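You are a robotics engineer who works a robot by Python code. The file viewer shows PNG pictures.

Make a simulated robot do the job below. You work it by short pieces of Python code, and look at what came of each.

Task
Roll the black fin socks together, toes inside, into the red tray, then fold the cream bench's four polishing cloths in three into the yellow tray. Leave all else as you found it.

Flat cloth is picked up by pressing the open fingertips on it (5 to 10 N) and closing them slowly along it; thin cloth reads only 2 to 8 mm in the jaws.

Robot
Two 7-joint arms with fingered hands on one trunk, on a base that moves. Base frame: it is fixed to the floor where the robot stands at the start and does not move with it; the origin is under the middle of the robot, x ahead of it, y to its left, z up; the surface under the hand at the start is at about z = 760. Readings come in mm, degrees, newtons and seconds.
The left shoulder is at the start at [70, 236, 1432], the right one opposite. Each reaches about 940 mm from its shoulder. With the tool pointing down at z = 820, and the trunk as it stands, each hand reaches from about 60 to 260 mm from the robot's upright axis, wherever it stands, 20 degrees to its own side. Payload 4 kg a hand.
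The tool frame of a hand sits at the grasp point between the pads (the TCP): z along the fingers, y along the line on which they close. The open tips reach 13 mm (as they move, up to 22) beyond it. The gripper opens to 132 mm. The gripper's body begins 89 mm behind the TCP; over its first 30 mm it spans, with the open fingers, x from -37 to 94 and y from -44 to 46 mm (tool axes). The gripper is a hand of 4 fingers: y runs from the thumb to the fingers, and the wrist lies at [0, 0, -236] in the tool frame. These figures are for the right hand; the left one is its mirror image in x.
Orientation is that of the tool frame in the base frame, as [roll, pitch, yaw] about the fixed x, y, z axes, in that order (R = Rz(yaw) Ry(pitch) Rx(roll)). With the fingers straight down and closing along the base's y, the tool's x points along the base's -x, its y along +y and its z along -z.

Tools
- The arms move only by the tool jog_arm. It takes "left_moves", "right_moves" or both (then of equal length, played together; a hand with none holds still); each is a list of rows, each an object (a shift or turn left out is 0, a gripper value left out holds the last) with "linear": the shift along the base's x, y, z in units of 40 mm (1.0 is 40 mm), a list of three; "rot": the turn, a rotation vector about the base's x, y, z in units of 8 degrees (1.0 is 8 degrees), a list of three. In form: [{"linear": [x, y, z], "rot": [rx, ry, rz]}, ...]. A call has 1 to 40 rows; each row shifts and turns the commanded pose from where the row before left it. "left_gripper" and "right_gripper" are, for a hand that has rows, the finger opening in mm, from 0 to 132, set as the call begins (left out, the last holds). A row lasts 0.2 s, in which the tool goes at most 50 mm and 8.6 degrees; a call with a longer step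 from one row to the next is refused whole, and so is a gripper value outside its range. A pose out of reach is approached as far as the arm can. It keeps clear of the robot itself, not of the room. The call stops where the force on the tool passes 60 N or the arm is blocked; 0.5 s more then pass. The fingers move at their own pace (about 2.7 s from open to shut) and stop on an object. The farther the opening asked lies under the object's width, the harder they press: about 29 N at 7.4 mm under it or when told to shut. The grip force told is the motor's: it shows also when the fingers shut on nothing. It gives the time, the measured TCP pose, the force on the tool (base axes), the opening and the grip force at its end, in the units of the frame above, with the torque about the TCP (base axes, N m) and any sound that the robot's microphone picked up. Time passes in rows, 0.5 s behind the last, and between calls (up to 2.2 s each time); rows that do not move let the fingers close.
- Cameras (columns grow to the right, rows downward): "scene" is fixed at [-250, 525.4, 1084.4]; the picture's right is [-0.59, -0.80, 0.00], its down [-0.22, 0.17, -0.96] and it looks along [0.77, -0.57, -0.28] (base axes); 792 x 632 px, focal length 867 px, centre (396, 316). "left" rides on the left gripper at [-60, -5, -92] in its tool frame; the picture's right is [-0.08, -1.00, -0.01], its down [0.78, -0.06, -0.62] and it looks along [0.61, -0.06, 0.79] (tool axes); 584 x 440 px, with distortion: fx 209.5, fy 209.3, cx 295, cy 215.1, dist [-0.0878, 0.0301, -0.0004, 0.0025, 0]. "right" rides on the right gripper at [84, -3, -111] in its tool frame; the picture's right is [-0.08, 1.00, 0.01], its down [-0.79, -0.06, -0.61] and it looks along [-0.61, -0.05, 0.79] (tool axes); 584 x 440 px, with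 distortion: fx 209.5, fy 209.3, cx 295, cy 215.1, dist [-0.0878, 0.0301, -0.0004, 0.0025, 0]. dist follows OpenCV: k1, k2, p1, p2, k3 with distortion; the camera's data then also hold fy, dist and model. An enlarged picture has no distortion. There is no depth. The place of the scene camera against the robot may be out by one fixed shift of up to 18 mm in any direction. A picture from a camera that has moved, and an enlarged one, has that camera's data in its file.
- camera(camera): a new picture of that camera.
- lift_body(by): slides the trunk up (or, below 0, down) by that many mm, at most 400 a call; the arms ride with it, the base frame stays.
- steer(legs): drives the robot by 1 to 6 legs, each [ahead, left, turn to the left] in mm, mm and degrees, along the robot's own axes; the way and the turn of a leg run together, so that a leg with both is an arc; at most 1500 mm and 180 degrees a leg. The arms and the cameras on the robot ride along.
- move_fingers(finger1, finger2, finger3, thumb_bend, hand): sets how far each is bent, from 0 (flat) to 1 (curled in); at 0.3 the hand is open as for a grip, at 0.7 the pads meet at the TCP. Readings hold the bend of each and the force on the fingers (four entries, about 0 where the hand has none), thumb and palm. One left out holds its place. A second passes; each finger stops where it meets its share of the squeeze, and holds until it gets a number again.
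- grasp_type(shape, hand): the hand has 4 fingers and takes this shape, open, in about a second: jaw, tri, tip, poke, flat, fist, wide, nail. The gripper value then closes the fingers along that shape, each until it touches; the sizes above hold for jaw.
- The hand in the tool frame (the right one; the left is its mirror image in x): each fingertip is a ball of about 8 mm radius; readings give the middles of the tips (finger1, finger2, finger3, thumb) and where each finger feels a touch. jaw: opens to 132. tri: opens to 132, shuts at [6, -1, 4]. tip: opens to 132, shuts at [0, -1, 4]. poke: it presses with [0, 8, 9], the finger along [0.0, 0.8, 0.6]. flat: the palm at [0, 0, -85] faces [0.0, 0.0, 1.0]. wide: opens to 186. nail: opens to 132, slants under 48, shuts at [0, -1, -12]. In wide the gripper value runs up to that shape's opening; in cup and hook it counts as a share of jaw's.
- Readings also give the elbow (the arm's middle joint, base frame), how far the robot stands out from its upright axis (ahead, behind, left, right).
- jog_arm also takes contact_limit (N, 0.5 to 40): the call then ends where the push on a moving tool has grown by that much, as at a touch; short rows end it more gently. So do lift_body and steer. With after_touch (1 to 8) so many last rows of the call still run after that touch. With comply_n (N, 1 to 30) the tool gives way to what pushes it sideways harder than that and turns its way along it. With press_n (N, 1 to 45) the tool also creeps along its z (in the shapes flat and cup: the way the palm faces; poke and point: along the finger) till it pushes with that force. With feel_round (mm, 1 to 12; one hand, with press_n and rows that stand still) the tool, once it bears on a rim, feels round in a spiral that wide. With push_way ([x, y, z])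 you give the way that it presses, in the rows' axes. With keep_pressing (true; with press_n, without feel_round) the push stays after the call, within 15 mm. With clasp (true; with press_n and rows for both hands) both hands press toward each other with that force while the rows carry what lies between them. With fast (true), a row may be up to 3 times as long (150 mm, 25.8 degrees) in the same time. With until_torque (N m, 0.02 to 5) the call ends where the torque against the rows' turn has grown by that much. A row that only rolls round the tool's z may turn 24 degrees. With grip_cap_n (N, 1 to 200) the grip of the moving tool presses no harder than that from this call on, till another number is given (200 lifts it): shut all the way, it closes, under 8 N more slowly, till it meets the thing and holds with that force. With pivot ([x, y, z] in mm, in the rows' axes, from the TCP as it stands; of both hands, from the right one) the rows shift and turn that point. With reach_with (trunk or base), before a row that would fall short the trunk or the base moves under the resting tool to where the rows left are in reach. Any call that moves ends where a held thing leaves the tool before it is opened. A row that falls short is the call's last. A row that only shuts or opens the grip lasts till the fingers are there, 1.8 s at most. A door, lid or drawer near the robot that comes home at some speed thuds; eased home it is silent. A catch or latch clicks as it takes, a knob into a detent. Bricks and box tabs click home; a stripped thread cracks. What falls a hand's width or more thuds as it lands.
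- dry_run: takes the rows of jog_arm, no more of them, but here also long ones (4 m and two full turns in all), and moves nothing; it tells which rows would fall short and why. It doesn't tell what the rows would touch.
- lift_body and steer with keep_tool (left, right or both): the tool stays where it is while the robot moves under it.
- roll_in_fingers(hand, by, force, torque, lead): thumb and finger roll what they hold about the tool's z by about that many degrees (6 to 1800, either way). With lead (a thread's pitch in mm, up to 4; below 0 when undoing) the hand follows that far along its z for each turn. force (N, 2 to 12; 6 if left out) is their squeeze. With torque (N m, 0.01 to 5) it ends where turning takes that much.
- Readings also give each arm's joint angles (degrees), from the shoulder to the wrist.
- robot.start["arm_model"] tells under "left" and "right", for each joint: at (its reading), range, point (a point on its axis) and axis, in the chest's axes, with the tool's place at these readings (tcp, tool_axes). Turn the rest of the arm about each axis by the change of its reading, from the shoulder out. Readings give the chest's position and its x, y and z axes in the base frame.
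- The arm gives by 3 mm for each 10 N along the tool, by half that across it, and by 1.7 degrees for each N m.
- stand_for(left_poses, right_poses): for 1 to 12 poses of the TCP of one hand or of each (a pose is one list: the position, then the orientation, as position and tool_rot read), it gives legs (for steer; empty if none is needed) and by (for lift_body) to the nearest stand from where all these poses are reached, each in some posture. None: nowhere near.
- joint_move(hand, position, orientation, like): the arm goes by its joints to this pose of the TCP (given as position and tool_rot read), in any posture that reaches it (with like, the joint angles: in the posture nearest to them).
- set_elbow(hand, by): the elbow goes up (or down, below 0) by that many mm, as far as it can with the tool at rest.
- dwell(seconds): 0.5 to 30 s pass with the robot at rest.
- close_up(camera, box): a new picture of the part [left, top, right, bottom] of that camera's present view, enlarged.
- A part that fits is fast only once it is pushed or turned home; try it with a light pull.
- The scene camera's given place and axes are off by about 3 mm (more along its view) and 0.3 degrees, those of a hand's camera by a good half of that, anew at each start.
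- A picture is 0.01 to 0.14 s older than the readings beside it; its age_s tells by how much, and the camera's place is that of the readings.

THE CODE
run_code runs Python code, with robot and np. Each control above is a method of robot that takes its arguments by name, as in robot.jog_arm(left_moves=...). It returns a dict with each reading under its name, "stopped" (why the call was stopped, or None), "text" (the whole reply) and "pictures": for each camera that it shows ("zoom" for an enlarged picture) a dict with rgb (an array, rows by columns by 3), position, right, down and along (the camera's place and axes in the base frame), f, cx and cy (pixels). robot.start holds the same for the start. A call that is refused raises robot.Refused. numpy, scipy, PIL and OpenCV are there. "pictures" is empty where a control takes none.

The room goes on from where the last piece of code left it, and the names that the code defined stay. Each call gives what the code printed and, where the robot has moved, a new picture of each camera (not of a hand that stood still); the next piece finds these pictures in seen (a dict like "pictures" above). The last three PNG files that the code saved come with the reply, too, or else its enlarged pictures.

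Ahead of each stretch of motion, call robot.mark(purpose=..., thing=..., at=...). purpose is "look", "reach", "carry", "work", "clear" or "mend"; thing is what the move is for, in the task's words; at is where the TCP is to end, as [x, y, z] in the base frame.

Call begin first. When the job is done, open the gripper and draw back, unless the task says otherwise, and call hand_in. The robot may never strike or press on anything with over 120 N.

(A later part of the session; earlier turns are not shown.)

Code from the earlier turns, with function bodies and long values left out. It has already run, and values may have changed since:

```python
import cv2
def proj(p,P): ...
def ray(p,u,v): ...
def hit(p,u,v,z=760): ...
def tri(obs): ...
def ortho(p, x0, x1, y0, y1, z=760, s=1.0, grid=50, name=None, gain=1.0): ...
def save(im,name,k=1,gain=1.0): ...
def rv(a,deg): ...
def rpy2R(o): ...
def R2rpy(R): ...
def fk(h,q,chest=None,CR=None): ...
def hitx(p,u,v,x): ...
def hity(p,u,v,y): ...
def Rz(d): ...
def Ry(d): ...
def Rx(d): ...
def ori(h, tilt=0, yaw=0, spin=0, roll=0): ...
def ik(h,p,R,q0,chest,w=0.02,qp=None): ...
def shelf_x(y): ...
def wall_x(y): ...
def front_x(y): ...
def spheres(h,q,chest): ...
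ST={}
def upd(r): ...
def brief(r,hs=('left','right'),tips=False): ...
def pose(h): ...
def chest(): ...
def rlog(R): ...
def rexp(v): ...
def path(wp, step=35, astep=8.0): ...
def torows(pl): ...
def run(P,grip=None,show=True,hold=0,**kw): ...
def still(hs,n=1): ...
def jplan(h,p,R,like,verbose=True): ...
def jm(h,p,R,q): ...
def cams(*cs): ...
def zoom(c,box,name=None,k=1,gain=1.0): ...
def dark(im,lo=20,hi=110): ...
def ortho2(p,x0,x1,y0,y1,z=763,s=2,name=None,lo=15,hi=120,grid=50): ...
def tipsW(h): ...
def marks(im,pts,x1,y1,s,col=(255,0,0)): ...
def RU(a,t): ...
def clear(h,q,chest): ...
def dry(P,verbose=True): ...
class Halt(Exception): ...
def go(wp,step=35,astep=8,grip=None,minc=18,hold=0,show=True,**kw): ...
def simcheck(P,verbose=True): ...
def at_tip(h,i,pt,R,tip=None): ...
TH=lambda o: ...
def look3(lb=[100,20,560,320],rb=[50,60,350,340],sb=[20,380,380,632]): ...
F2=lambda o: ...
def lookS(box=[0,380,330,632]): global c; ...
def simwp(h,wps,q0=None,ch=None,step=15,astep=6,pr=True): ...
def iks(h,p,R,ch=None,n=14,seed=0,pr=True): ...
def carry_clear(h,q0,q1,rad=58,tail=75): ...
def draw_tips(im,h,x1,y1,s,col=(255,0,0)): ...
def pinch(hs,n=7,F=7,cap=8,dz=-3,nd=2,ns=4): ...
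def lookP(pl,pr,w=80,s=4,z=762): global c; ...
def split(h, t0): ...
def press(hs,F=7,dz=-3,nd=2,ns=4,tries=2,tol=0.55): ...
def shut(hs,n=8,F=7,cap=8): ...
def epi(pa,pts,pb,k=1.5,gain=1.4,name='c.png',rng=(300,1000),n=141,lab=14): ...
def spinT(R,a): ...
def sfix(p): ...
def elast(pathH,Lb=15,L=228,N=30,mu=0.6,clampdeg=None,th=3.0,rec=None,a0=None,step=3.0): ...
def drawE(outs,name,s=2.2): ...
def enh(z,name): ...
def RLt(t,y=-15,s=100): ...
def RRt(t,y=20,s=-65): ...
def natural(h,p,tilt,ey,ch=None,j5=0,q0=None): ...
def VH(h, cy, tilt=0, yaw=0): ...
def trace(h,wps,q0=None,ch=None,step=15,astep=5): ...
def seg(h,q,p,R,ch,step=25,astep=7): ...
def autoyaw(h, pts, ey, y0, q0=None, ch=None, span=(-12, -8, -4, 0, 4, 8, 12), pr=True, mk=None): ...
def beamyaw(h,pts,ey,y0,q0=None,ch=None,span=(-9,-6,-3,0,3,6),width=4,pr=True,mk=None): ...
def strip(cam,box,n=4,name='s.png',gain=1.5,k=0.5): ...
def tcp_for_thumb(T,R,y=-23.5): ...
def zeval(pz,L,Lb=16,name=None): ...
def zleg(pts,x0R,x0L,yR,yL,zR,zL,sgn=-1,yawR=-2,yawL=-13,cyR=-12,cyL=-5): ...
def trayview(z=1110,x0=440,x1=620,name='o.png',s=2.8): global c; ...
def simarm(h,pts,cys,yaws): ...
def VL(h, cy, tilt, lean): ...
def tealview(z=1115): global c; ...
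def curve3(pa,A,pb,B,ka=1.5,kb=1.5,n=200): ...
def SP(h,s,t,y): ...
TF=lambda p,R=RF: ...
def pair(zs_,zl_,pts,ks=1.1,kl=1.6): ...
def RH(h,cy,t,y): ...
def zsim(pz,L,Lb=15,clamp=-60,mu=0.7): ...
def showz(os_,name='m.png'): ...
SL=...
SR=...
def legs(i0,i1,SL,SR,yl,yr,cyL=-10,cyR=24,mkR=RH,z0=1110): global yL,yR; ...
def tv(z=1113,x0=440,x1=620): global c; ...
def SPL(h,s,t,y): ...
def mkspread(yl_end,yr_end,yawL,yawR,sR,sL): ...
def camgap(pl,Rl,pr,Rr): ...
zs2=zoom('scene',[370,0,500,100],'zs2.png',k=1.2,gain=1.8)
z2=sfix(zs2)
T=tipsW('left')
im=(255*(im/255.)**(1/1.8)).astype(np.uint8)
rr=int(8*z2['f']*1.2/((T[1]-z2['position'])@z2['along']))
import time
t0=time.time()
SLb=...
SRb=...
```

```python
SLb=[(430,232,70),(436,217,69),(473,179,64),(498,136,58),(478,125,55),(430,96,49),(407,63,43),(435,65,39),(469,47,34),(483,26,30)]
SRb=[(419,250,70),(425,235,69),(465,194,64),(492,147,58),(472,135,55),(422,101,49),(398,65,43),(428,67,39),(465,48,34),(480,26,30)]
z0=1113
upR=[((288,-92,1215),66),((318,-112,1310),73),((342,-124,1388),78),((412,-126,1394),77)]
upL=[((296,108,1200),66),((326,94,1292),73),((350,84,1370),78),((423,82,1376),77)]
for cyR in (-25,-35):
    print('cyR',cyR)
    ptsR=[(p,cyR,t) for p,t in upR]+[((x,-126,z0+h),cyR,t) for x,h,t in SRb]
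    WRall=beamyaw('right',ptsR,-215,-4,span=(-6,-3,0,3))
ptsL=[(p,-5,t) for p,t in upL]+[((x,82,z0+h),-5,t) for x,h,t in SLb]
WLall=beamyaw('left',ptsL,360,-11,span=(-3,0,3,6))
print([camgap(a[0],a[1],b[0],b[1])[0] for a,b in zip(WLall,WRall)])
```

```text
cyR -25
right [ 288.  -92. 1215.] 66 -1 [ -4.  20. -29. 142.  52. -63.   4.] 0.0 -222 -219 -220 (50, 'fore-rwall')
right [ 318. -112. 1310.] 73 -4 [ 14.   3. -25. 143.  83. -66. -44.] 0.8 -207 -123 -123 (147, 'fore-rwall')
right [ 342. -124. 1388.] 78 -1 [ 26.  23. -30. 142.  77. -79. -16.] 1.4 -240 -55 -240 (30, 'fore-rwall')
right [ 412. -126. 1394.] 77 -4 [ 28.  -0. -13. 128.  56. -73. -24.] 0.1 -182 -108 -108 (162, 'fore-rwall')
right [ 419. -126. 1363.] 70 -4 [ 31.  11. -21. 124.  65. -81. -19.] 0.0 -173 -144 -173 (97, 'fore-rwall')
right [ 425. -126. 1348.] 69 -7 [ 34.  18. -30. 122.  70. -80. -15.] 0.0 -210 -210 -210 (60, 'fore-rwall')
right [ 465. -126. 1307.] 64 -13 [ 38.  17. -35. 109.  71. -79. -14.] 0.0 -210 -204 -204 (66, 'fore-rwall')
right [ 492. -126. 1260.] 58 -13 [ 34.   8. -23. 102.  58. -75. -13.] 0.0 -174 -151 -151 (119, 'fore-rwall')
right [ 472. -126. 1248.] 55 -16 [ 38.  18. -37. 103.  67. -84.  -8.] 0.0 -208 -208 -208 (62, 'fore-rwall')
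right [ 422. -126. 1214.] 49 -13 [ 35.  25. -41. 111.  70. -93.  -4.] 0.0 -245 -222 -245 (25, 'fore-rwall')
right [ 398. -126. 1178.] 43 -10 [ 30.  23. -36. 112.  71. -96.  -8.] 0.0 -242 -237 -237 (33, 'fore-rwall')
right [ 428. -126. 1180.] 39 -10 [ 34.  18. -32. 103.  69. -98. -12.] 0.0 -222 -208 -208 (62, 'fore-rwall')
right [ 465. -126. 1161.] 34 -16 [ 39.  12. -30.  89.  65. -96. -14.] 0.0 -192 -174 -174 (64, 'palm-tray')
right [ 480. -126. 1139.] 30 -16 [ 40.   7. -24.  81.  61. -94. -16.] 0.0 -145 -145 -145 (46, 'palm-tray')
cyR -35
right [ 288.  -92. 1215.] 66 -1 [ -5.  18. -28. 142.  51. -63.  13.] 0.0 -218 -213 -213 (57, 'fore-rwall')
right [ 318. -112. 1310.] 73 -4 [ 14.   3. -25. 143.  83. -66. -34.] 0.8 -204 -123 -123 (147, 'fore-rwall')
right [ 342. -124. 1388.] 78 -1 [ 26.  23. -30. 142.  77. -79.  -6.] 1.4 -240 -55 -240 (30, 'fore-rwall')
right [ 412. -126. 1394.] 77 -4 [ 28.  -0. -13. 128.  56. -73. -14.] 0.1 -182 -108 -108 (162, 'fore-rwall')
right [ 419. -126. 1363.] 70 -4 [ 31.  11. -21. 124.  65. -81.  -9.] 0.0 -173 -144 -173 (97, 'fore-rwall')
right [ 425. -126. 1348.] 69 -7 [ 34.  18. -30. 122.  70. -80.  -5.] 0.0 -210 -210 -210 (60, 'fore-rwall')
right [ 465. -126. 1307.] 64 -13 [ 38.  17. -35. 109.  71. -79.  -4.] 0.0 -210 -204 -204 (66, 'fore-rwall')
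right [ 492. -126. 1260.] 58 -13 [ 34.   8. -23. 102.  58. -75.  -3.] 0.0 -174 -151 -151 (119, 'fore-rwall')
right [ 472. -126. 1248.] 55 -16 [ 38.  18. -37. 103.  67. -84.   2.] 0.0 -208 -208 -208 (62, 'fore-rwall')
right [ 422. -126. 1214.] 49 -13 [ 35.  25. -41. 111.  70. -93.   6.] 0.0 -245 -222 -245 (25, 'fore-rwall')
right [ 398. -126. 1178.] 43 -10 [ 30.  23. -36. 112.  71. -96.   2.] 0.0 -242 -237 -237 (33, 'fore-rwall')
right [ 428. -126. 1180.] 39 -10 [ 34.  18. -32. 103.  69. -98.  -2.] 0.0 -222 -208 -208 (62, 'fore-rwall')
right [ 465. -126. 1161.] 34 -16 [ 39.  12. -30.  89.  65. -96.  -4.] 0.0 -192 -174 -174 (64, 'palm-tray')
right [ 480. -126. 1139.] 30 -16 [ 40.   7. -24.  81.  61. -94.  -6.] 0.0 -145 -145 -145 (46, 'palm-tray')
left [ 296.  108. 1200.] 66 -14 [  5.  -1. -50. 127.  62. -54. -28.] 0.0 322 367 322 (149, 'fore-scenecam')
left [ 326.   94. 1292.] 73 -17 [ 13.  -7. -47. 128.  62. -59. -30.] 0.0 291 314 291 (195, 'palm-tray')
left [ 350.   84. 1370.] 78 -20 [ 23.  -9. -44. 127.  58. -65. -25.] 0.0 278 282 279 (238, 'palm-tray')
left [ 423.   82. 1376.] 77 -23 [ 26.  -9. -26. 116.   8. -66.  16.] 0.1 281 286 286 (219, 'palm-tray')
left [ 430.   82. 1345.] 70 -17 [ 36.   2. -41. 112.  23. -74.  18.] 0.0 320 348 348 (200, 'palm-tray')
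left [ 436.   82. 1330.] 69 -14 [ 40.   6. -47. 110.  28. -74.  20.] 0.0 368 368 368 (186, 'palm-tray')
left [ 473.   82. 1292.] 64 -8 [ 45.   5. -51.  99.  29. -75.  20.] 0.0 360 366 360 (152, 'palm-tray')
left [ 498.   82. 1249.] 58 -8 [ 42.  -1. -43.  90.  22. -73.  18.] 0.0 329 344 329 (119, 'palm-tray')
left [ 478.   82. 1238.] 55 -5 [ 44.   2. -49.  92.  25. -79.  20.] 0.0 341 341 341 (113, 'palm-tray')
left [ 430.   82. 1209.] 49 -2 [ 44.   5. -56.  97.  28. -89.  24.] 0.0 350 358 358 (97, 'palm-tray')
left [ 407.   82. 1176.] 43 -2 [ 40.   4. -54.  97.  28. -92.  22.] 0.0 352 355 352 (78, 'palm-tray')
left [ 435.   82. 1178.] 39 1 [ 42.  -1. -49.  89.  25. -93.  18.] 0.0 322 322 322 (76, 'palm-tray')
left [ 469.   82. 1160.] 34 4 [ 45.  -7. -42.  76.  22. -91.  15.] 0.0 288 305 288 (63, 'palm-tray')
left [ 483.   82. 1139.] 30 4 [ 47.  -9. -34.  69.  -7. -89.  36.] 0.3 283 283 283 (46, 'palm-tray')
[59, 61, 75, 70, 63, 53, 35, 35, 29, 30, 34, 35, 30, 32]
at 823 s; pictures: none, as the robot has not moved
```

```python
am=robot.start['arm_model']['right']
print([j['range'] for j in am['joints']] if 'joints' in am else am.keys())
for tl in ((62,62,64,68),(58,58,60,66),(64,66,68,70)):
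    upR=[((292,-92,1215),tl[0]),((325,-112,1310),tl[1]),((348,-124,1388),tl[2]),((412,-126,1394),tl[3])]
    print(tl)
    ptsR=[(p,-30,t) for p,t in upR]+[((x,-126,z0+h),-30,t) for x,h,t in SRb[:2]]
    W=beamyaw('right',ptsR,-200,-4,span=(-6,-3,0,3))
```

```text
dict_keys(['at', 'range', 'point', 'axis', 'slides', 'tcp', 'tool_axes'])
(62, 62, 64, 68)
right [ 292.  -92. 1215.] 62 -1 [  3.  13. -30. 141.  72. -69. -14.] 0.2 -215 -182 -182 (88, 'fore-rwall')
right [ 325. -112. 1310.] 62 2 [ 26.  35. -36. 140.  71. -93.   9.] 0.5 -314 -300 -300 (-30, 'fore-rwall')
right [ 348. -124. 1388.] 64 5 [  37.   30.  -28.  136.   72. -105.    1.] 0.0 -293 -280 -280 (-10, 'fore-rwall')
right [ 412. -126. 1394.] 68 2 [ 39.  15. -22. 124.  76. -94. -18.] 0.0 -260 -197 -197 (73, 'fore-rwall')
right [ 419. -126. 1363.] 70 -4 [ 33.  10. -22. 124.  74. -81. -22.] 0.0 -187 -167 -167 (103, 'fore-rwall')
right [ 425. -126. 1348.] 69 -7 [ 35.  15. -29. 121.  79. -80. -21.] 0.0 -193 -193 -193 (77, 'fore-rwall')
(58, 58, 60, 66)
right [ 292.  -92. 1215.] 58 -1 [  4.  -9. -19. 140.  83. -69. -49.] 3.0 -212 -52 -52 (169, 'palm-tray')
right [ 325. -112. 1310.] 58 2 [ 25.  31. -30. 139.  59. -99.  14.] 4.6 -298 -54 -285 (-15, 'fore-rwall')
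right [ 348. -124. 1388.] 60 5 [  37.   27.  -23.  135.   60. -110.    6.] 0.0 -276 -262 -262 (8, 'fore-rwall')
right [ 412. -126. 1394.] 66 2 [ 38.  14. -19. 124.  63. -95.  -9.] 0.0 -245 -192 -192 (78, 'fore-rwall')
right [ 419. -126. 1363.] 70 -4 [ 31.  12. -21. 125.  63. -81. -11.] 0.0 -187 -176 -176 (94, 'fore-rwall')
right [ 425. -126. 1348.] 69 -7 [ 33.  19. -29. 122.  68. -81.  -7.] 0.0 -214 -214 -214 (56, 'fore-rwall')
(64, 66, 68, 70)
right [ 292.  -92. 1215.] 64 -1 [ -1.  17. -29. 141.  58. -66.   1.] 0.1 -217 -204 -204 (66, 'fore-rwall')
right [ 325. -112. 1310.] 66 2 [ 17.  24. -27. 142.  64. -85.   2.] 0.1 -249 -209 -244 (26, 'fore-rwall')
right [ 348. -124. 1388.] 68 5 [ 30.  21. -19. 138.  64. -98.  -2.] 0.0 -239 -229 -229 (41, 'fore-rwall')
right [ 412. -126. 1394.] 70 -1 [ 35.  14. -20. 126.  62. -88.  -9.] 0.0 -219 -188 -188 (82, 'fore-rwall')
right [ 419. -126. 1363.] 70 -4 [ 31.  12. -21. 125.  61. -81. -10.] 0.0 -183 -177 -177 (93, 'fore-rwall')
right [ 425. -126. 1348.] 69 -7 [ 33.  19. -29. 122.  66. -81.  -6.] 0.0 -216 -216 -216 (54, 'fore-rwall')
at 823 s; pictures: none, as the robot has not moved
```

```python
print(am['range'])
upR=[((298,-68,1215),65),((332,-70,1310),69),((352,-88,1386),72),((388,-118,1396),73),((415,-126,1388),72)]
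upL=[((304,132,1200),66),((338,134,1292),70),((360,119,1368),73),((398,90,1378),73),((426,82,1370),72)]
ptsR=[(p,-30,t) for p,t in upR]
WR=beamyaw('right',ptsR,-190,-4,span=(-6,-3,0,3)); qRu=beamyaw.q; yRu=beamyaw.y
ptsL=[(p,-8,t) for p,t in upL]
WL=beamyaw('left',ptsL,350,-11,span=(-3,0,3,6)); qLu=beamyaw.q; yLu=beamyaw.y
print([camgap(a[0],a[1],b[0],b[1])[0] for a,b in zip(WL,WR)])
wp={'left':WL,'right':WR}; P=path(wp,25,6); print(simcheck(P)); 
d=robot.dry_run(**{h+'_moves':torows(pl) for h,pl in P.items()}); print(d['text'][:1500])
print([round(np.linalg.norm(a[0]-b[0])) for a,b in zip(P['left'],P['right'])])
```

```text
[[-66.0, 170.0], [-10.0, 147.0], [-147.0, 147.0], [2.0, 144.0], [-84.0, 84.0], [-115.0, 115.0], [-172.0, 172.0]]
right [ 298.  -68. 1215.] 65 -1 [ -0.   9. -31. 140.  65. -62. -11.] 0.1 -209 -154 -154 (116, 'fore-rwall')
right [ 332.  -70. 1310.] 69 2 [ 16.  -9. -21. 140.  83. -70. -46.] 2.8 -136 -51 -51 (194, 'wrist-rwall')
right [ 352.  -88. 1386.] 72 5 [ 32.  24. -31. 138.  69. -90.   2.] 3.1 -248 -53 -244 (26, 'fore-rwall')
right [ 388. -118. 1396.] 73 2 [ 32.  11. -20. 131.  71. -87. -18.] 0.0 -213 -174 -174 (96, 'fore-rwall')
right [ 415. -126. 1388.] 72 -4 [ 36.  17. -27. 125.  72. -83. -13.] 0.0 -205 -205 -205 (65, 'fore-rwall')
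left [ 304.  132. 1200.] 66 -14 [  5.   4. -48. 128.  57. -57. -25.] 0.0 353 374 353 (127, 'fore-scenecam')
left [ 338.  134. 1292.] 70 -17 [ 17.  -1. -43. 130.  60. -68. -30.] 0.0 327 346 327 (191, 'palm-tray')
left [ 360.  119. 1368.] 73 -20 [ 30.  -3. -42. 127.  66. -77. -31.] 0.0 314 322 314 (240, 'palm-tray')
left [ 398.   90. 1378.] 73 -23 [ 27.  -9. -29. 120.  18. -75.   4.] 0.1 282 285 285 (234, 'palm-tray')
left [ 426.   82. 1370.] 72 -17 [ 37.   1. -41. 113.  30. -74.   9.] 0.0 317 339 339 (222, 'palm-tray')
[56, 71, 86, 81, 58]
left rows 18 end q [ 37.   1. -41. 113.  30. -74.   9.] maxerr 0.1 min clear (87, 'fore-scenecam', 1)
right rows 18 end q [ 36.  17. -27. 125.  72. -83. -13.] maxerr 4.4 min clear (1, 'fore-rwall', 12)
arm-arm 37 ('cam', 'cam', 1) start 32
1
left hand would fall short: row 16 (row 16: the arm would meet the robot's body; short by 12.0 mm and 1.0 degrees; another posture of the arm reaches the last pose; with reach_with the robot looks for a place from which the rows are in reach)
right hand would fall short: row 9, 10, 11, 12, 13, 14 (row 9: the arm would meet the robot's body; short by 13.0 mm and 1.0 degrees; another posture of the arm reaches the last pose; with reach_with the robot looks for a place from which the rows are in reach)
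left fingertips at the last pose, as now bent (base frame): [[442.0, 62.0, 1418.0], [428.0, 83.0, 1377.0], [449.0, 105.0, 1403.0], [426.0, 81.0, 1359.0]]
right fingertips at the last pose, as now bent (base frame): [[437.0, -128.0, 1438.0], [417.0, -129.0, 1394.0], [427.0, -165.0, 1411.0], [417.0, -122.0, 1378.0]]
[191, 193, 195, 197, 199, 201, 201, 202, 203, 204, 205, 206, 206, 207, 208, 208, 209, 209, 209]
at 825 s; pictures: scene
```

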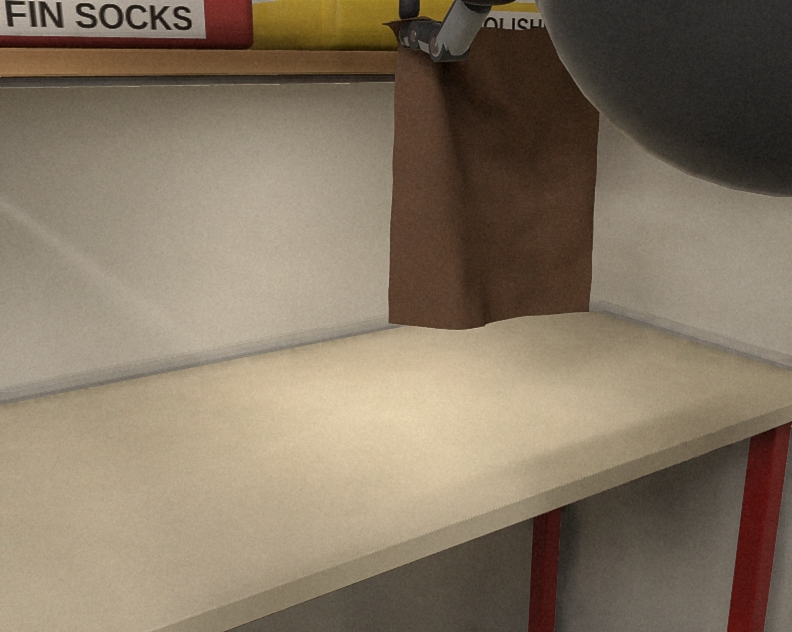

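```python
def beam2(h,pts,ey,y0,t0,cy,q0=None,dys=(-3,-1.5,0,1.5,3),dts=(-2,0,2),width=8,pr=True,ylim=(-25,15)):
    ch=chest(); q=np.array(ST[h+'_joint angles'] if q0 is None else q0,float)
    B=[(0,y0,t0,q,[],[],0,0)]
    for k,(p,tn) in enumerate(pts):
        p=np.array(p,float); C=[]; cyk=cy[k] if isinstance(cy,(list,np.ndarray)) else cy; eyk=ey[k] if isinstance(ey,(list,np.ndarray)) else ey
        dtn=tn-(pts[k-1][1] if k else t0)
        for c0,y,t,q,W,L,pd,pt in B:
            for d in dys:
              if not ylim[0]<=y+d<=ylim[1]: continue
              for dt in dts:
                t1=t+dtn+dt; R=VH(h,cyk,t1,y+d); q1,em,e=seg(h,q,p,R,ch,step=30,astep=9)
                cst=0.004*(e[-1]-eyk)**2+30*em+0.1*abs(q1[4])+0.6*abs(d)+0.6*abs(d-pd)+0.6*abs(dt-pt)+0.08*(t1-tn)**2+5*max(0,2-q1[1])+6*max(0,q1[3]-140)+2*max(0,abs(q1[4])-72)
                C.append((c0+cst,y+d,t1,q1,W+[(p,R)],L+[(p.round(),round(t1,1),y+d,q1.round(),round(em,1),round(e[-1]),clear(h,q1,ch))],d,dt))
        C.sort(key=lambda c:c[0]); B=C[:width]
    if pr:
        for l in B[0][5]: print(h,*l)
    beam2.q=B[0][3]; beam2.y=B[0][1]; beam2.t=B[0][2]
    return B[0][4]
def dens(p0,t0,way,ns):
    out=[]; a=np.r_[p0,t0]
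    for (p,t),n in zip(way,ns):
        b=np.r_[p,t].astype(float)
        for k in range(1,n+1): x=a+(b-a)*k/n; out.append((x[:3],x[3]))
        a=b
    return out
upR=[((300,-66,1215),67),((334,-72,1310),72),((353,-90,1386),75),((388,-118,1396),75),((415,-126,1388),73)]
upL=[((306,134,1200),67),((340,132,1292),72),((361,117,1368),75),((398,90,1378),75),((426,82,1370),73)]
ns=[4,4,3,2,1]
t0=time.time()
ptsR=dens(pose('right')[0],66,upR,ns); ptsL=dens(pose('left')[0],64,upL,ns)
WR=beam2('right',ptsR,-205,-4,66,list(np.linspace(-35,-30,len(ptsR)))); qRu,yRu=beam2.q,beam2.y
WL=beam2('left',ptsL,375,-11,64,list(np.linspace(-9,-6,len(ptsL)))); qLu,yLu=beam2.q,beam2.y
print(time.time()-t0)
print([camgap(a[0],a[1],b[0],b[1])[0] for a,b in zip(WL,WR)])
wp={'left':WL,'right':WR}; P=path(wp,35,8); print(simcheck(P)); 
d=robot.dry_run(**{h+'_moves':torows(pl) for h,pl in P.items()}); print(d['text'][:700])
```

```text
right [ 277.  -67. 1132.] 66.2 -2.5 [-13.  20. -33. 134.  47. -46.  22.] 0.0 -217 (53, 'fore-rwall')
right [ 285.  -67. 1160.] 66.5 -1.0 [-10.  19. -32. 136.  47. -51.  21.] 0.0 -217 (53, 'fore-rwall')
right [ 292.  -66. 1187.] 66.8 0.5 [ -7.  19. -31. 138.  46. -56.  21.] 0.0 -216 (54, 'fore-rwall')
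right [ 300.  -66. 1215.] 69.0 0.5 [ -4.  17. -30. 139.  48. -57.  16.] 0.0 -205 (65, 'fore-rwall')
right [ 308.  -68. 1239.] 72.2 0.5 [ -2.  18. -30. 140.  47. -57.  16.] 0.0 -206 (64, 'fore-rwall')
right [ 317.  -69. 1262.] 75.5 0.5 [ -0.  18. -30. 140.  46. -56.  17.] 0.0 -209 (61, 'fore-rwall')
right [ 326.  -70. 1286.] 76.8 0.5 [  3.  17. -29. 140.  47. -58.  14.] 0.0 -201 (69, 'fore-rwall')
right [ 334.  -72. 1310.] 78.0 0.5 [  7.  15. -28. 140.  49. -61.  11.] 0.0 -194 (76, 'fore-rwall')
right [ 340.  -78. 1335.] 79.0 0.5 [ 11.  15. -27. 141.  50. -64.   9.] 0.0 -191 (79, 'fore-rwall')
right [ 347.  -84. 1361.] 80.0 0.5 [ 15.  15. -26. 141.  51. -68.   7.] 0.0 -191 (79, 'fore-rwall')
right [ 353.  -90. 1386.] 81.0 0.5 [ 19.  15. -25. 140.  52. -71.   6.] 0.0 -195 (75, 'fore-rwall')
right [ 370. -104. 1391.] 79.0 -1.0 [ 23.  16. -23. 137.  51. -75.   5.] 0.0 -199 (71, 'fore-rwall')
right [ 388. -118. 1396.] 77.0 -2.5 [ 26.  15. -21. 133.  50. -78.   4.] 0.0 -198 (72, 'fore-rwall')
right [ 415. -126. 1388.] 73.0 -4.0 [ 30.  15. -20. 127.  49. -81.   3.] 0.0 -194 (76, 'fore-rwall')
left [ 285.  126. 1131.] 64.8 -12.5 [ -0.   8. -51. 123.  52. -48. -16.] 0.0 379 (85, 'fore-scenecam')
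left [ 292.  128. 1154.] 65.5 -14.0 [  1.   8. -49. 126.  50. -51. -15.] 0.0 381 (89, 'fore-scenecam')
left [ 299.  131. 1177.] 66.2 -15.5 [  3.   8. -47. 128.  47. -55. -13.] 0.0 382 (94, 'fore-scenecam')
left [ 306.  134. 1200.] 67.0 -17.0 [  4.   8. -45. 130.  43. -58. -10.] 0.0 382 (101, 'fore-scenecam')
left [ 314.  134. 1223.] 68.2 -20.0 [  4.   7. -38. 131.  29. -61.   1.] 0.0 378 (104, 'fore-scenecam')
left [ 323.  133. 1246.] 69.5 -20.0 [  6.   6. -37. 131.  29. -63.   0.] 0.0 371 (120, 'fore-scenecam')
left [ 332.  132. 1269.] 70.8 -20.0 [  9.   5. -37. 131.  29. -65.   0.] 0.0 364 (137, 'fore-scenecam')
left [ 340.  132. 1292.] 72.0 -20.0 [ 12.   3. -36. 131.  29. -67.   0.] 0.0 357 (155, 'fore-scenecam')
left [ 347.  127. 1317.] 71.0 -20.0 [ 20.   6. -40. 130.  35. -73.   1.] 0.0 370 (185, 'fore-scenecam')
left [ 354.  122. 1343.] 72.0 -20.0 [ 26.   6. -41. 129.  37. -76.   3.] 0.0 371 (209, 'fore-scenecam')
left [ 361.  117. 1368.] 73.0 -20.0 [ 30.   6. -41. 128.  37. -78.   4.] 0.0 367 (233, 'fore-scenecam')
left [ 380.  104. 1373.] 73.0 -18.5 [ 35.   6. -45. 124.  39. -78.   6.] 0.0 370 (237, 'palm-tray')
left [ 398.   90. 1378.] 73.0 -17.0 [ 40.   6. -48. 119.  41. -77.   7.] 0.0 365 (235, 'palm-tray')
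left [ 426.   82. 1370.] 71.0 -14.0 [ 44.   4. -49. 112.  41. -78.   8.] 0.0 357 (224, 'palm-tray')
71.29541563987732
[42, 51, 61, 65, 67, 66, 67, 68, 67, 67, 68, 63, 58, 52]
left rows 14 end q [ 44.   4. -49. 112.  41. -78.   8.] maxerr 0.0 min clear (85, 'fore-scenecam', 1)
right rows 14 end q [ 30.  15. -20. 127.  49. -81.   3.] maxerr 0.0 min clear (53, 'fore-rwall', 1)
arm-arm 42 ('cam', 'cam', 1) start 32
53
every row is in reach
left fingertips at the last pose, as now bent (base frame): [[444.0, 62.0, 1417.0], [428.0, 83.0, 1376.0], [449.0, 106.0, 1403.0], [426.0, 81.0, 1359.0]]
right fingertips at the last pose, as now bent (base frame): [[436.0, -128.0, 1438.0], [417.0, -129.0, 1394.0], [426.0, -165.0, 1412.0], [417.0, -122.0, 1378.0]]
at 828 s; pictures: scene
```

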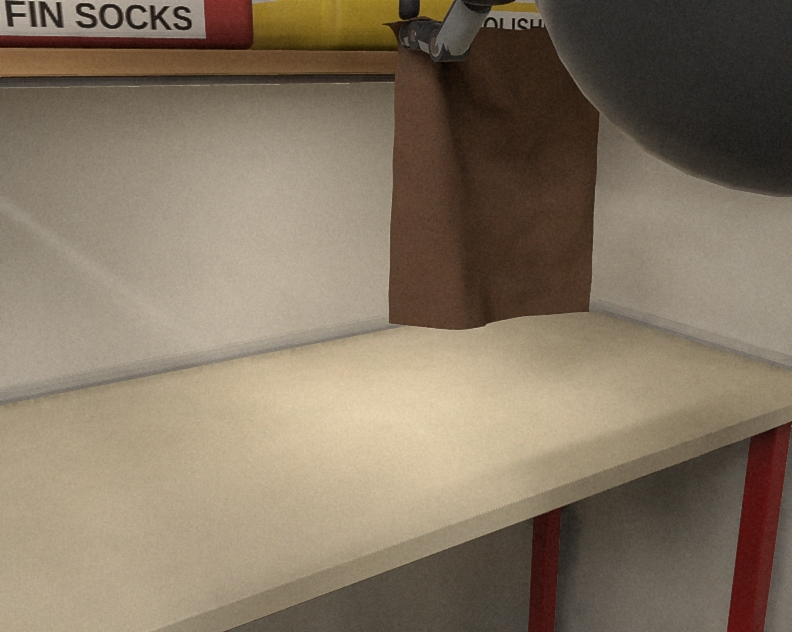

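```python
n=len(WL)
WL2=[(p+np.array([0,-2*min(1,(i+1)/6),0]),R) for i,(p,R) in enumerate(WL)]
WR2=[(p+np.array([0,2*min(1,(i+1)/6),0]),R) for i,(p,R) in enumerate(WR)]
robot.mark(purpose='carry',thing='brown polishing cloth to the yellow tray',at=[415,-124,1388])
r=go({'left':WL2,'right':WR2},step=[15,30,30,30,30,30,30,30,30,15,15,13,13,11],astep=8,hold=4)
for h in ('left','right'):
    t=np.array(ST[h+'_fingertips']); print(h,'sep',np.linalg.norm(t[1]-t[3]).round(1), ST.get(h+'_elbow'))
c=cams('left','right')
save(c['left']['rgb'],'l.png',k=1.6,gain=1.7); save(c['right']['rgb'],'r.png',k=1.6,gain=1.6)
```

```text
left rows 21 end q [ 44.   4. -50. 111.  43. -77.   6.] maxerr 0.0 min clear (83, 'fore-scenecam', 1)
right rows 21 end q [ 31.  15. -22. 127.  55. -81.  -1.] maxerr 0.0 min clear (54, 'fore-rwall', 1)
arm-arm 37 ('cam', 'cam', 1) start 32
left p [426.0, 79.7, 1370.6] o [108.9, 7.3, 78.6] F [0.1, 0.2, 0.0] open 49.0 g 0.1 q [44.7, 4.3, -51.4, 111.8, 47.1, -77.8, 3.7] ff [0.0, 0.0, 0.1, 0.0, 0.1, 0.0]
right p [415.6, -124.3, 1388.0] o [108.8, -24.7, 78.2] F [-0.3, -0.1, 0.5] open 48.4 g 0.0 q [29.9, 15.3, -20.0, 128.0, 47.0, -81.5, 5.2] ff [0.1, 0.0, 0.1, 0.0, 0.1, 0.0]
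t 834.6 chest [-239.8, 118.5, 1453.5] base [-243.7, 117.3, 0.1]
left sep 17.3 [84.0, 356.0, 1220.0]
right sep 17.0 [18.9, -197.9, 1176.0]
at 835 s; pictures: scene, right, left, l.png, r.png
```

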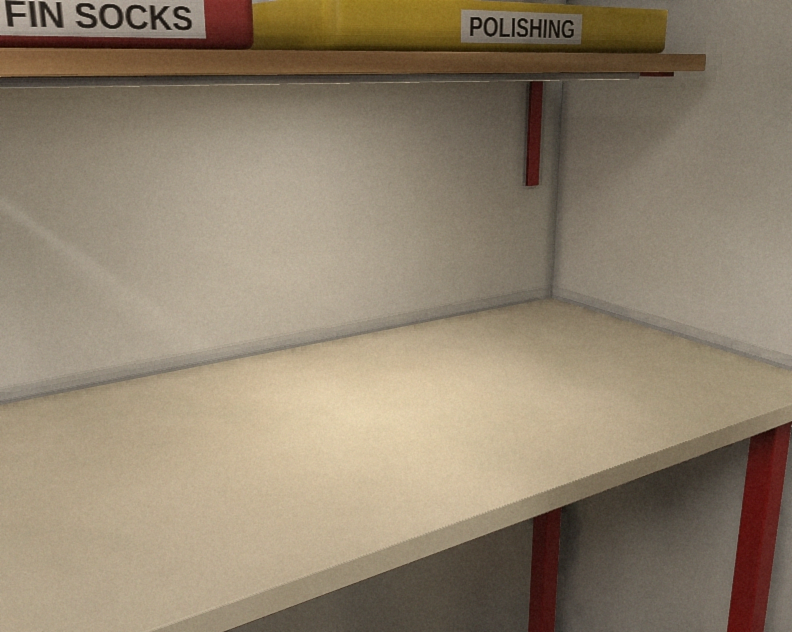

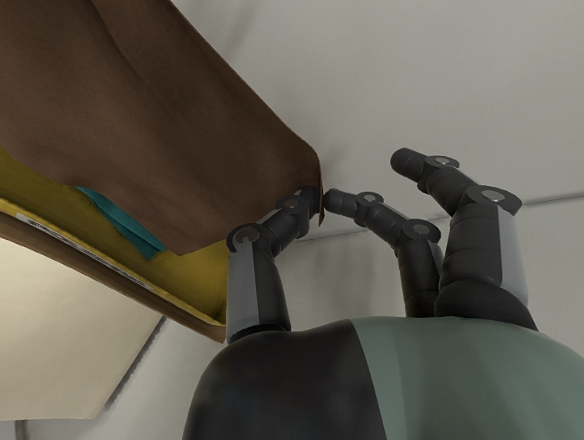

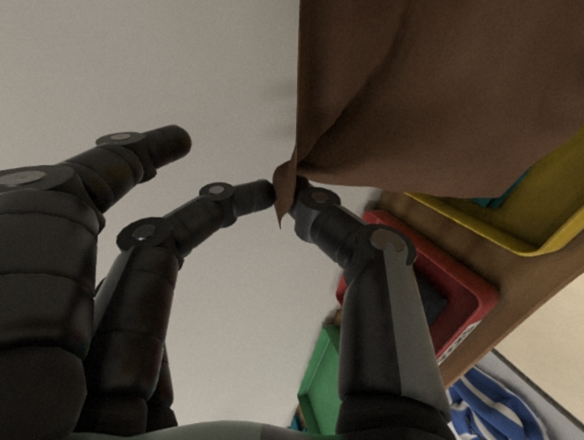

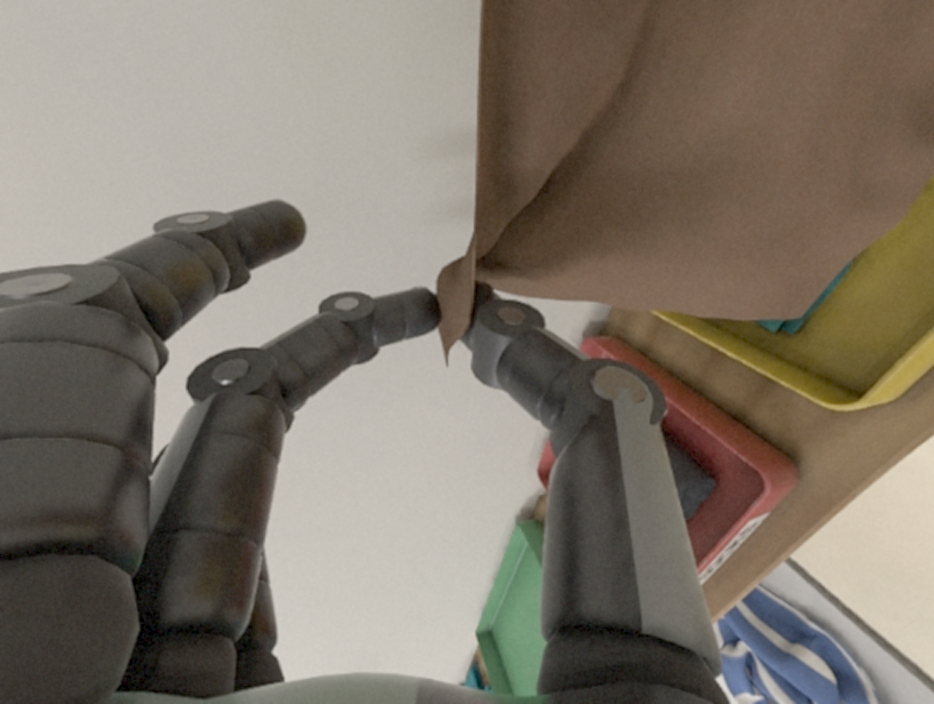

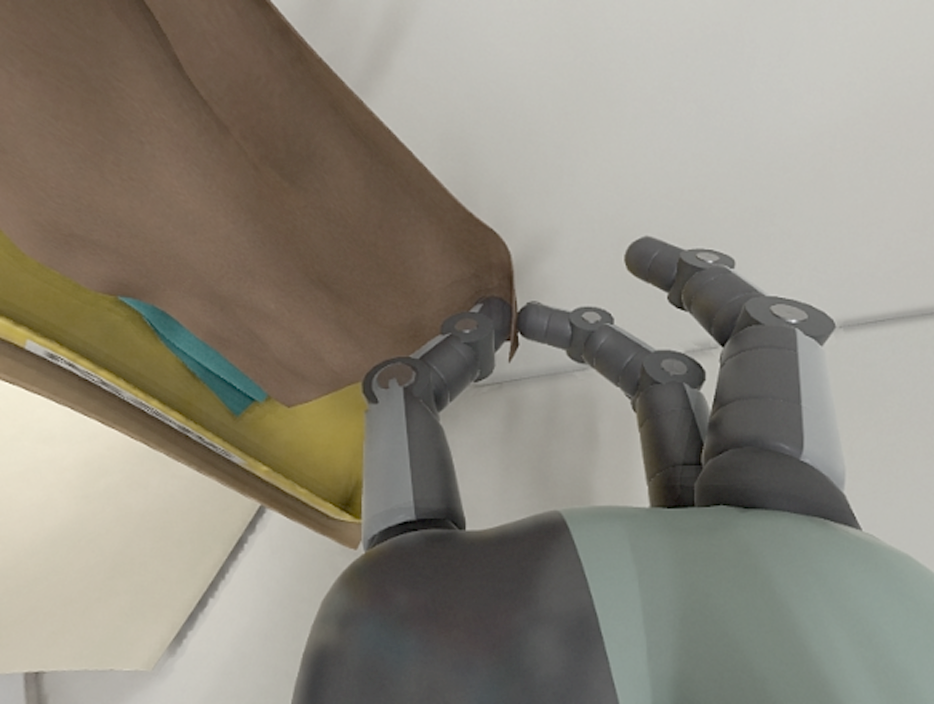

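```python
cl,cr=c['left'],c['right']
print('L bottom',[hit(cl,u/1.6,v/1.6,1150).round() for u,v in ((800,316),(850,262),(900,220),(934,180))])
print('L teal',[hit(cl,u/1.6,v/1.6,1108).round() for u,v in ((795,334),(770,332),(850,270))])
print('R bottom',[hit(cr,u/1.6,v/1.6,1148).round() for u,v in ((288,407),(200,338),(125,297),(80,292),(30,262),(0,230))])
print('R teal',[hit(cr,u/1.6,v/1.6,1106).round() for u,v in ((237,415),(265,400),(170,350),(120,298))])
print('tray rim L',[hit(cl,u/1.6,v/1.6,1135).round() for u,v in ((660,312),(830,408),(880,402),(934,350))])
print('tray rim R',[hit(cr,u/1.6,v/1.6,1135).round() for u,v in ((0,320),(180,412),(350,515))])
print(ST['left_wrist_force'],ST['right_wrist_force'])
zl=zoom('left',[230,60,400,260],'zl.png',k=1.5,gain=1.9)
```

```text
L bottom [array([ 419.,   78., 1150.]), array([ 412.,   44., 1150.]), array([ 406.,   23., 1150.]), array([ 405.,    7., 1150.])]
L teal [array([ 431.,   97., 1108.]), array([ 446.,  101., 1108.]), array([ 424.,   50., 1108.])]
R bottom [array([ 416., -153., 1148.]), array([ 422.,  -66., 1148.]), array([ 417.,  -18., 1148.]), array([ 405.,   -3., 1148.]), array([ 406.,   19., 1148.]), array([ 413.,   36., 1148.])]
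R teal [array([ 400., -133., 1106.]), array([ 424., -146., 1106.]), array([ 416.,  -61., 1106.]), array([ 428.,  -13., 1106.])]
tray rim L [array([ 519.,  114., 1135.]), array([ 388.,  125., 1135.]), array([ 374.,  110., 1135.]), array([ 373.,   78., 1135.])]
tray rim R [array([ 376.,    5., 1135.]), array([ 374.,  -91., 1135.]), array([ 364., -271., 1135.])]
[0.1, 0.2, 0.0] [-0.3, -0.1, 0.5]
at 837 s; pictures: zl.png
```

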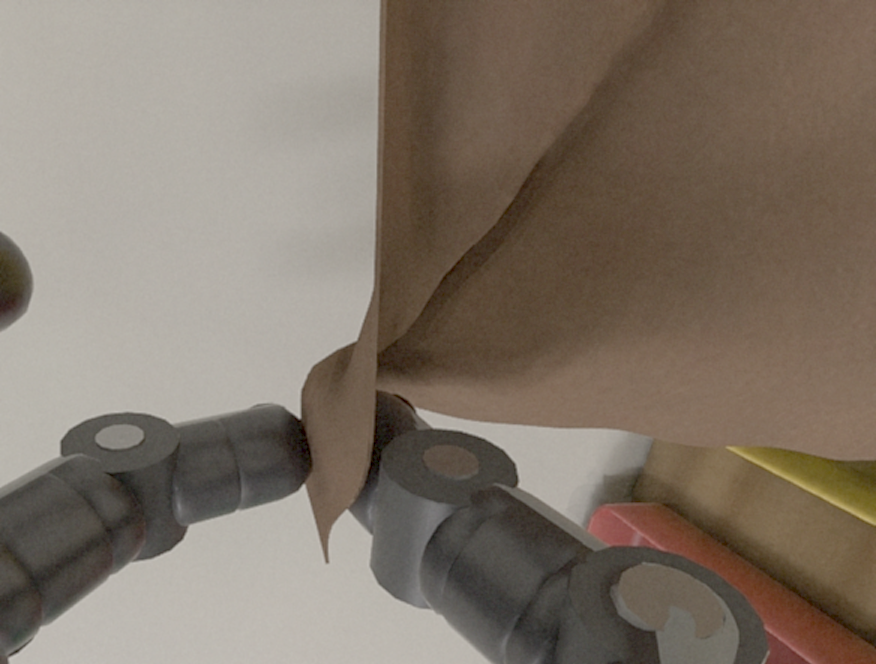

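```python
SLb=[(431,232,68),(437,217,66),(473,179,62),(498,136,56),(478,125,53),(430,96,48),(407,63,42),(435,65,37),(469,47,31),(483,27,26)]
SRb=[(420,250,69),(426,235,67),(465,194,62),(492,147,56),(472,135,53),(422,101,48),(398,65,42),(428,67,37),(465,48,31),(480,27,26)]
yl,yr=85,-119
ptsR=[(np.array([x,yr,z0+h],float),t) for x,h,t in SRb]; ptsL=[(np.array([x,yl,z0+h],float),t) for x,h,t in SLb]
WRs=beam2('right',ptsR,-200,-4,73,list(np.linspace(-30,-22,10)),dys=(-4,-2,0,2,4),dts=(0,),width=6)
WLs=beam2('left',ptsL,350,-14,71,list(np.linspace(-6,6,10)),dys=(-2,0,2,4),dts=(0,),width=6)
print([camgap(a[0],a[1],b[0],b[1])[0] for a,b in zip(WLs,WRs)])
wp={'left':WLs,'right':WRs}; P=path(wp,14,8); print(simcheck(P)); 
d=robot.dry_run(**{h+'_moves':torows(pl) for h,pl in P.items()}); print(d['text'][:700])
```

```text
right [ 420. -119. 1363.] 69 -4 [ 30.  17. -23. 126.  48. -83.   8.] 0.0 -208 (62, 'fore-rwall')
right [ 426. -119. 1348.] 67 -4 [ 29.  15. -21. 124.  47. -83.   6.] 0.0 -196 (74, 'fore-rwall')
right [ 465. -119. 1307.] 62 -8 [ 32.  15. -24. 113.  46. -81.   7.] 0.0 -192 (78, 'fore-rwall')
right [ 492. -119. 1260.] 56 -10 [ 33.  10. -22. 104.  42. -80.   5.] 0.0 -169 (101, 'fore-rwall')
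right [ 472. -119. 1248.] 53 -10 [ 32.  14. -24. 107.  44. -85.   6.] 0.0 -186 (84, 'fore-rwall')
right [ 422. -119. 1214.] 48 -10 [ 28.  20. -29. 114.  46. -91.  10.] 0.0 -222 (48, 'fore-rwall')
right [ 398. -119. 1178.] 42 -10 [ 25.  20. -28. 114.  46. -95.   9.] 0.0 -224 (46, 'fore-rwall')
right [ 428. -119. 1180.] 37 -10 [ 30.  15. -24. 105.  44. -98.   5.] 0.0 -195 (75, 'fore-rwall')
right [ 465. -119. 1161.] 31 -12 [ 36.   9. -21.  92.  40. -98.   1.] 0.0 -163 (67, 'palm-tray')
right [ 480. -119. 1140.] 26 -14 [ 39.   7. -19.  83.  38. -97.  -1.] 0.0 -147 (51, 'palm-tray')
left [ 431.   85. 1345.] 68 -12 [ 44.   5. -53. 109.  47. -79.   4.] 0.0 360 (203, 'palm-tray')
left [ 437.   85. 1330.] 66 -8 [ 50.   8. -60. 106.  52. -83.   8.] 0.0 373 (191, 'palm-tray')
left [ 473.   85. 1292.] 62 -4 [ 48.   3. -56.  96.  47. -79.   7.] 0.0 344 (156, 'palm-tray')
left [ 498.   85. 1249.] 56 0 [ 47.  -2. -52.  85.  43. -78.   7.] 0.0 317 (123, 'palm-tray')
left [ 478.   85. 1238.] 53 4 [ 51.   0. -60.  86.  47. -86.  10.] 0.0 328 (116, 'palm-tray')
left [ 430.   85. 1209.] 48 4 [ 51.   4. -67.  92.  51. -94.  14.] 0.0 349 (98, 'palm-tray')
left [ 407.   85. 1176.] 42 4 [ 48.   4. -65.  93.  52. -97.  14.] 0.0 347 (79, 'palm-tray')
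left [ 435.   85. 1178.] 37 4 [ 47.  -3. -55.  85.  48. -97.   9.] 0.0 312 (78, 'palm-tray')
left [ 469.   85. 1160.] 31 4 [ 46.  -9. -41.  74.  27. -93.  18.] 0.1 280 (66, 'palm-tray')
left [ 483.   85. 1140.] 26 4 [ 60.  -9. -29.  52. -66. -82. 101.] 0.5 284 (50, 'palm-tray')
[48, 43, 30, 21, 17, 12, 10, 10, 8, 7]
left rows 32 end q [ 60.  -9. -30.  52. -66. -81. 101.] maxerr 1.5 min clear (51, 'palm-tray', 32)
right rows 32 end q [ 39.   7. -19.  83.  38. -97.  -1.] maxerr 0.0 min clear (45, 'fore-rwall', 24)
arm-arm 8 ('cam', 'cam', 32) start 49
-1
every row is in reach
left fingertips at the last pose, as now bent (base frame): [[532.0, 68.0, 1156.0], [489.0, 86.0, 1143.0], [518.0, 113.0, 1152.0], [476.0, 85.0, 1132.0]]
right fingertips at the last pose, as now bent (base frame): [[531.0, -115.0, 1158.0], [486.0, -121.0, 1143.0], [509.0, -155.0, 1151.0], [474.0, -116.0, 1132.0]]
at 840 s; pictures: scene
```

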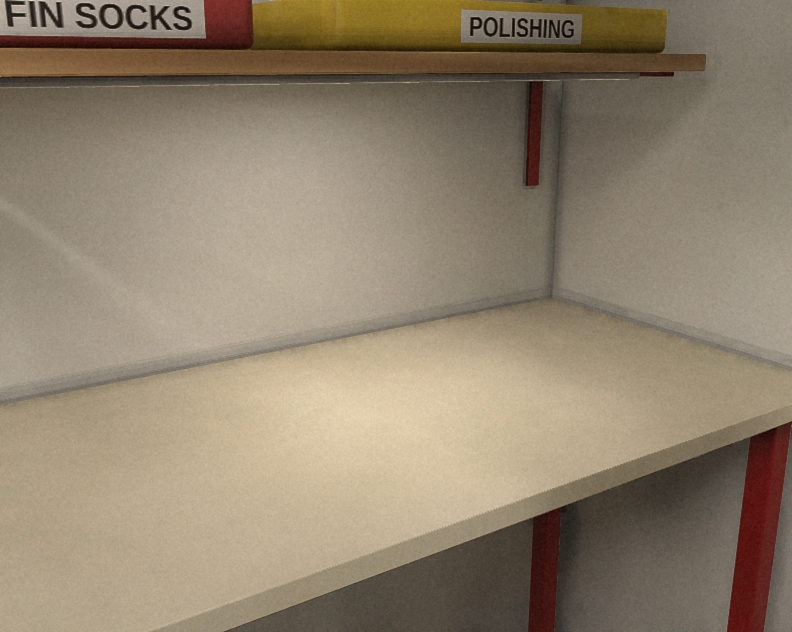

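```python
WRs=beam2('right',ptsR,-205,-4,73,[-31]*10,dys=(-4,-2,0,2),dts=(0,),width=6,ylim=(-9,10))
WLs=beam2('left',ptsL,385,-14,71,[-6,-6,-6,-6,-6,-6,-6,-5,-4,-4],dys=(-2,0,2,4,6),dts=(0,),width=6,ylim=(-20,14))
print([camgap(a[0],a[1],b[0],b[1])[0] for a,b in zip(WLs,WRs)])
wp={'left':WLs,'right':WRs}; P=path(wp,14,8); print(simcheck(P)); 
```

```text
right [ 420. -119. 1363.] 69 -4 [ 30.  17. -23. 126.  48. -83.   8.] 0.0 -208 (62, 'fore-rwall')
right [ 426. -119. 1348.] 67 -6 [ 32.  22. -28. 123.  50. -84.  13.] 0.0 -232 (38, 'fore-rwall')
right [ 465. -119. 1307.] 62 -8 [ 32.  15. -24. 113.  45. -81.  10.] 0.0 -193 (77, 'fore-rwall')
right [ 492. -119. 1260.] 56 -8 [ 32.   7. -17. 104.  40. -79.   7.] 0.0 -151 (119, 'fore-rwall')
right [ 472. -119. 1248.] 53 -8 [ 31.  10. -20. 107.  42. -84.   9.] 0.0 -169 (101, 'fore-rwall')
right [ 422. -119. 1214.] 48 -8 [ 26.  17. -25. 114.  45. -90.  13.] 0.0 -206 (64, 'fore-rwall')
right [ 398. -119. 1178.] 42 -8 [ 23.  18. -25. 115.  45. -94.  13.] 0.0 -211 (59, 'fore-rwall')
right [ 428. -119. 1180.] 37 -8 [ 29.  14. -22. 106.  43. -98.  10.] 0.0 -187 (80, 'palm-tray')
right [ 465. -119. 1161.] 31 -8 [ 35.   8. -17.  92.  40. -97.   7.] 0.0 -154 (67, 'palm-tray')
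right [ 480. -119. 1140.] 26 -8 [ 38.   5. -15.  84.  38. -97.   6.] 0.0 -138 (51, 'palm-tray')
left [ 431.   85. 1345.] 68 -10 [ 49.   8. -58. 109.  51. -81.   6.] 0.0 374 (203, 'palm-tray')
left [ 437.   85. 1330.] 66 -6 [ 55.   9. -65. 105.  53. -85.  10.] 0.0 382 (191, 'palm-tray')
left [ 473.   85. 1292.] 62 -2 [ 51.   4. -60.  95.  48. -81.   7.] 0.0 352 (156, 'palm-tray')
left [ 498.   85. 1249.] 56 2 [ 50.  -1. -55.  84.  43. -80.   6.] 0.0 323 (123, 'palm-tray')
left [ 478.   85. 1238.] 53 4 [ 51.   1. -60.  86.  45. -86.   8.] 0.0 331 (116, 'palm-tray')
left [ 430.   85. 1209.] 48 4 [ 51.   4. -66.  93.  48. -94.  11.] 0.0 352 (98, 'palm-tray')
left [ 407.   85. 1176.] 42 4 [ 47.   4. -64.  94.  48. -97.  10.] 0.0 349 (79, 'palm-tray')
left [ 435.   85. 1178.] 37 4 [ 46.  -2. -54.  85.  44. -96.   4.] 0.0 314 (78, 'palm-tray')
left [ 469.   85. 1160.] 31 4 [ 46.  -9. -40.  74.  27. -93.   9.] 0.1 280 (66, 'palm-tray')
left [ 483.   85. 1140.] 26 4 [ 60.  -9. -29.  52. -66. -82.  91.] 0.5 284 (50, 'palm-tray')
[48, 41, 35, 32, 32, 28, 27, 28, 29, 31]
left rows 32 end q [ 60.  -9. -30.  52. -66. -81.  91.] maxerr 1.5 min clear (51, 'palm-tray', 32)
right rows 32 end q [ 38.   5. -15.  83.  39. -97.   5.] maxerr 0.0 min clear (37, 'fore-rwall', 4)
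arm-arm 27 ('cam', 'cam', 24) start 49
37
at 840 s; pictures: none, as the robot has not moved
```

```python
robot.mark(purpose='work',thing='brown polishing cloth, fold in three in the yellow tray',at=[492,-119,1260])
WRs[1]=(WRs[1][0],VH('right',-31,67,-5))
r=go({'left':WLs[:4],'right':WRs[:4]},step=9,astep=4,hold=2)
for h in ('left','right'):
    t=np.array(ST[h+'_fingertips']); print(h,'sep',np.linalg.norm(t[1]-t[3]).round(1), ST.get(h+'_elbow'))
tv(1115,370,550)
```

```text
left rows 19 end q [ 50.  -1. -55.  84.  43. -80.   6.] maxerr 0.0 min clear (123, 'palm-tray', 19)
right rows 19 end q [ 32.   7. -17. 104.  41. -79.   6.] maxerr 0.0 min clear (55, 'fore-rwall', 5)
arm-arm 32 ('cam', 'cam', 19) start 49
left p [497.7, 85.4, 1249.0] o [124.1, -6.6, 87.8] F [-0.2, 0.2, -0.3] open 49.0 g 0.0 q [50.2, -0.6, -56.3, 84.7, 44.3, -80.7, 5.6] ff [0.1, 0.0, 0.0, 0.0, 0.0, 0.0]
right p [492.8, -118.0, 1259.5] o [125.7, -19.0, 68.7] F [-0.4, -0.4, 0.4] open 48.4 g 0.1 q [31.7, 7.3, -18.1, 104.7, 41.4, -78.5, 6.3] ff [0.1, 0.1, 0.0, 0.1, 0.0, 0.0]
t 845.6 chest [-239.0, 118.5, 1453.4] base [-243.7, 117.3, 0.1]
left sep 17.3 [103.0, 324.9, 1245.3]
right sep 17.0 [32.0, -151.0, 1175.1]
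at 846 s; pictures: scene, right, left, o.png, h.png
```

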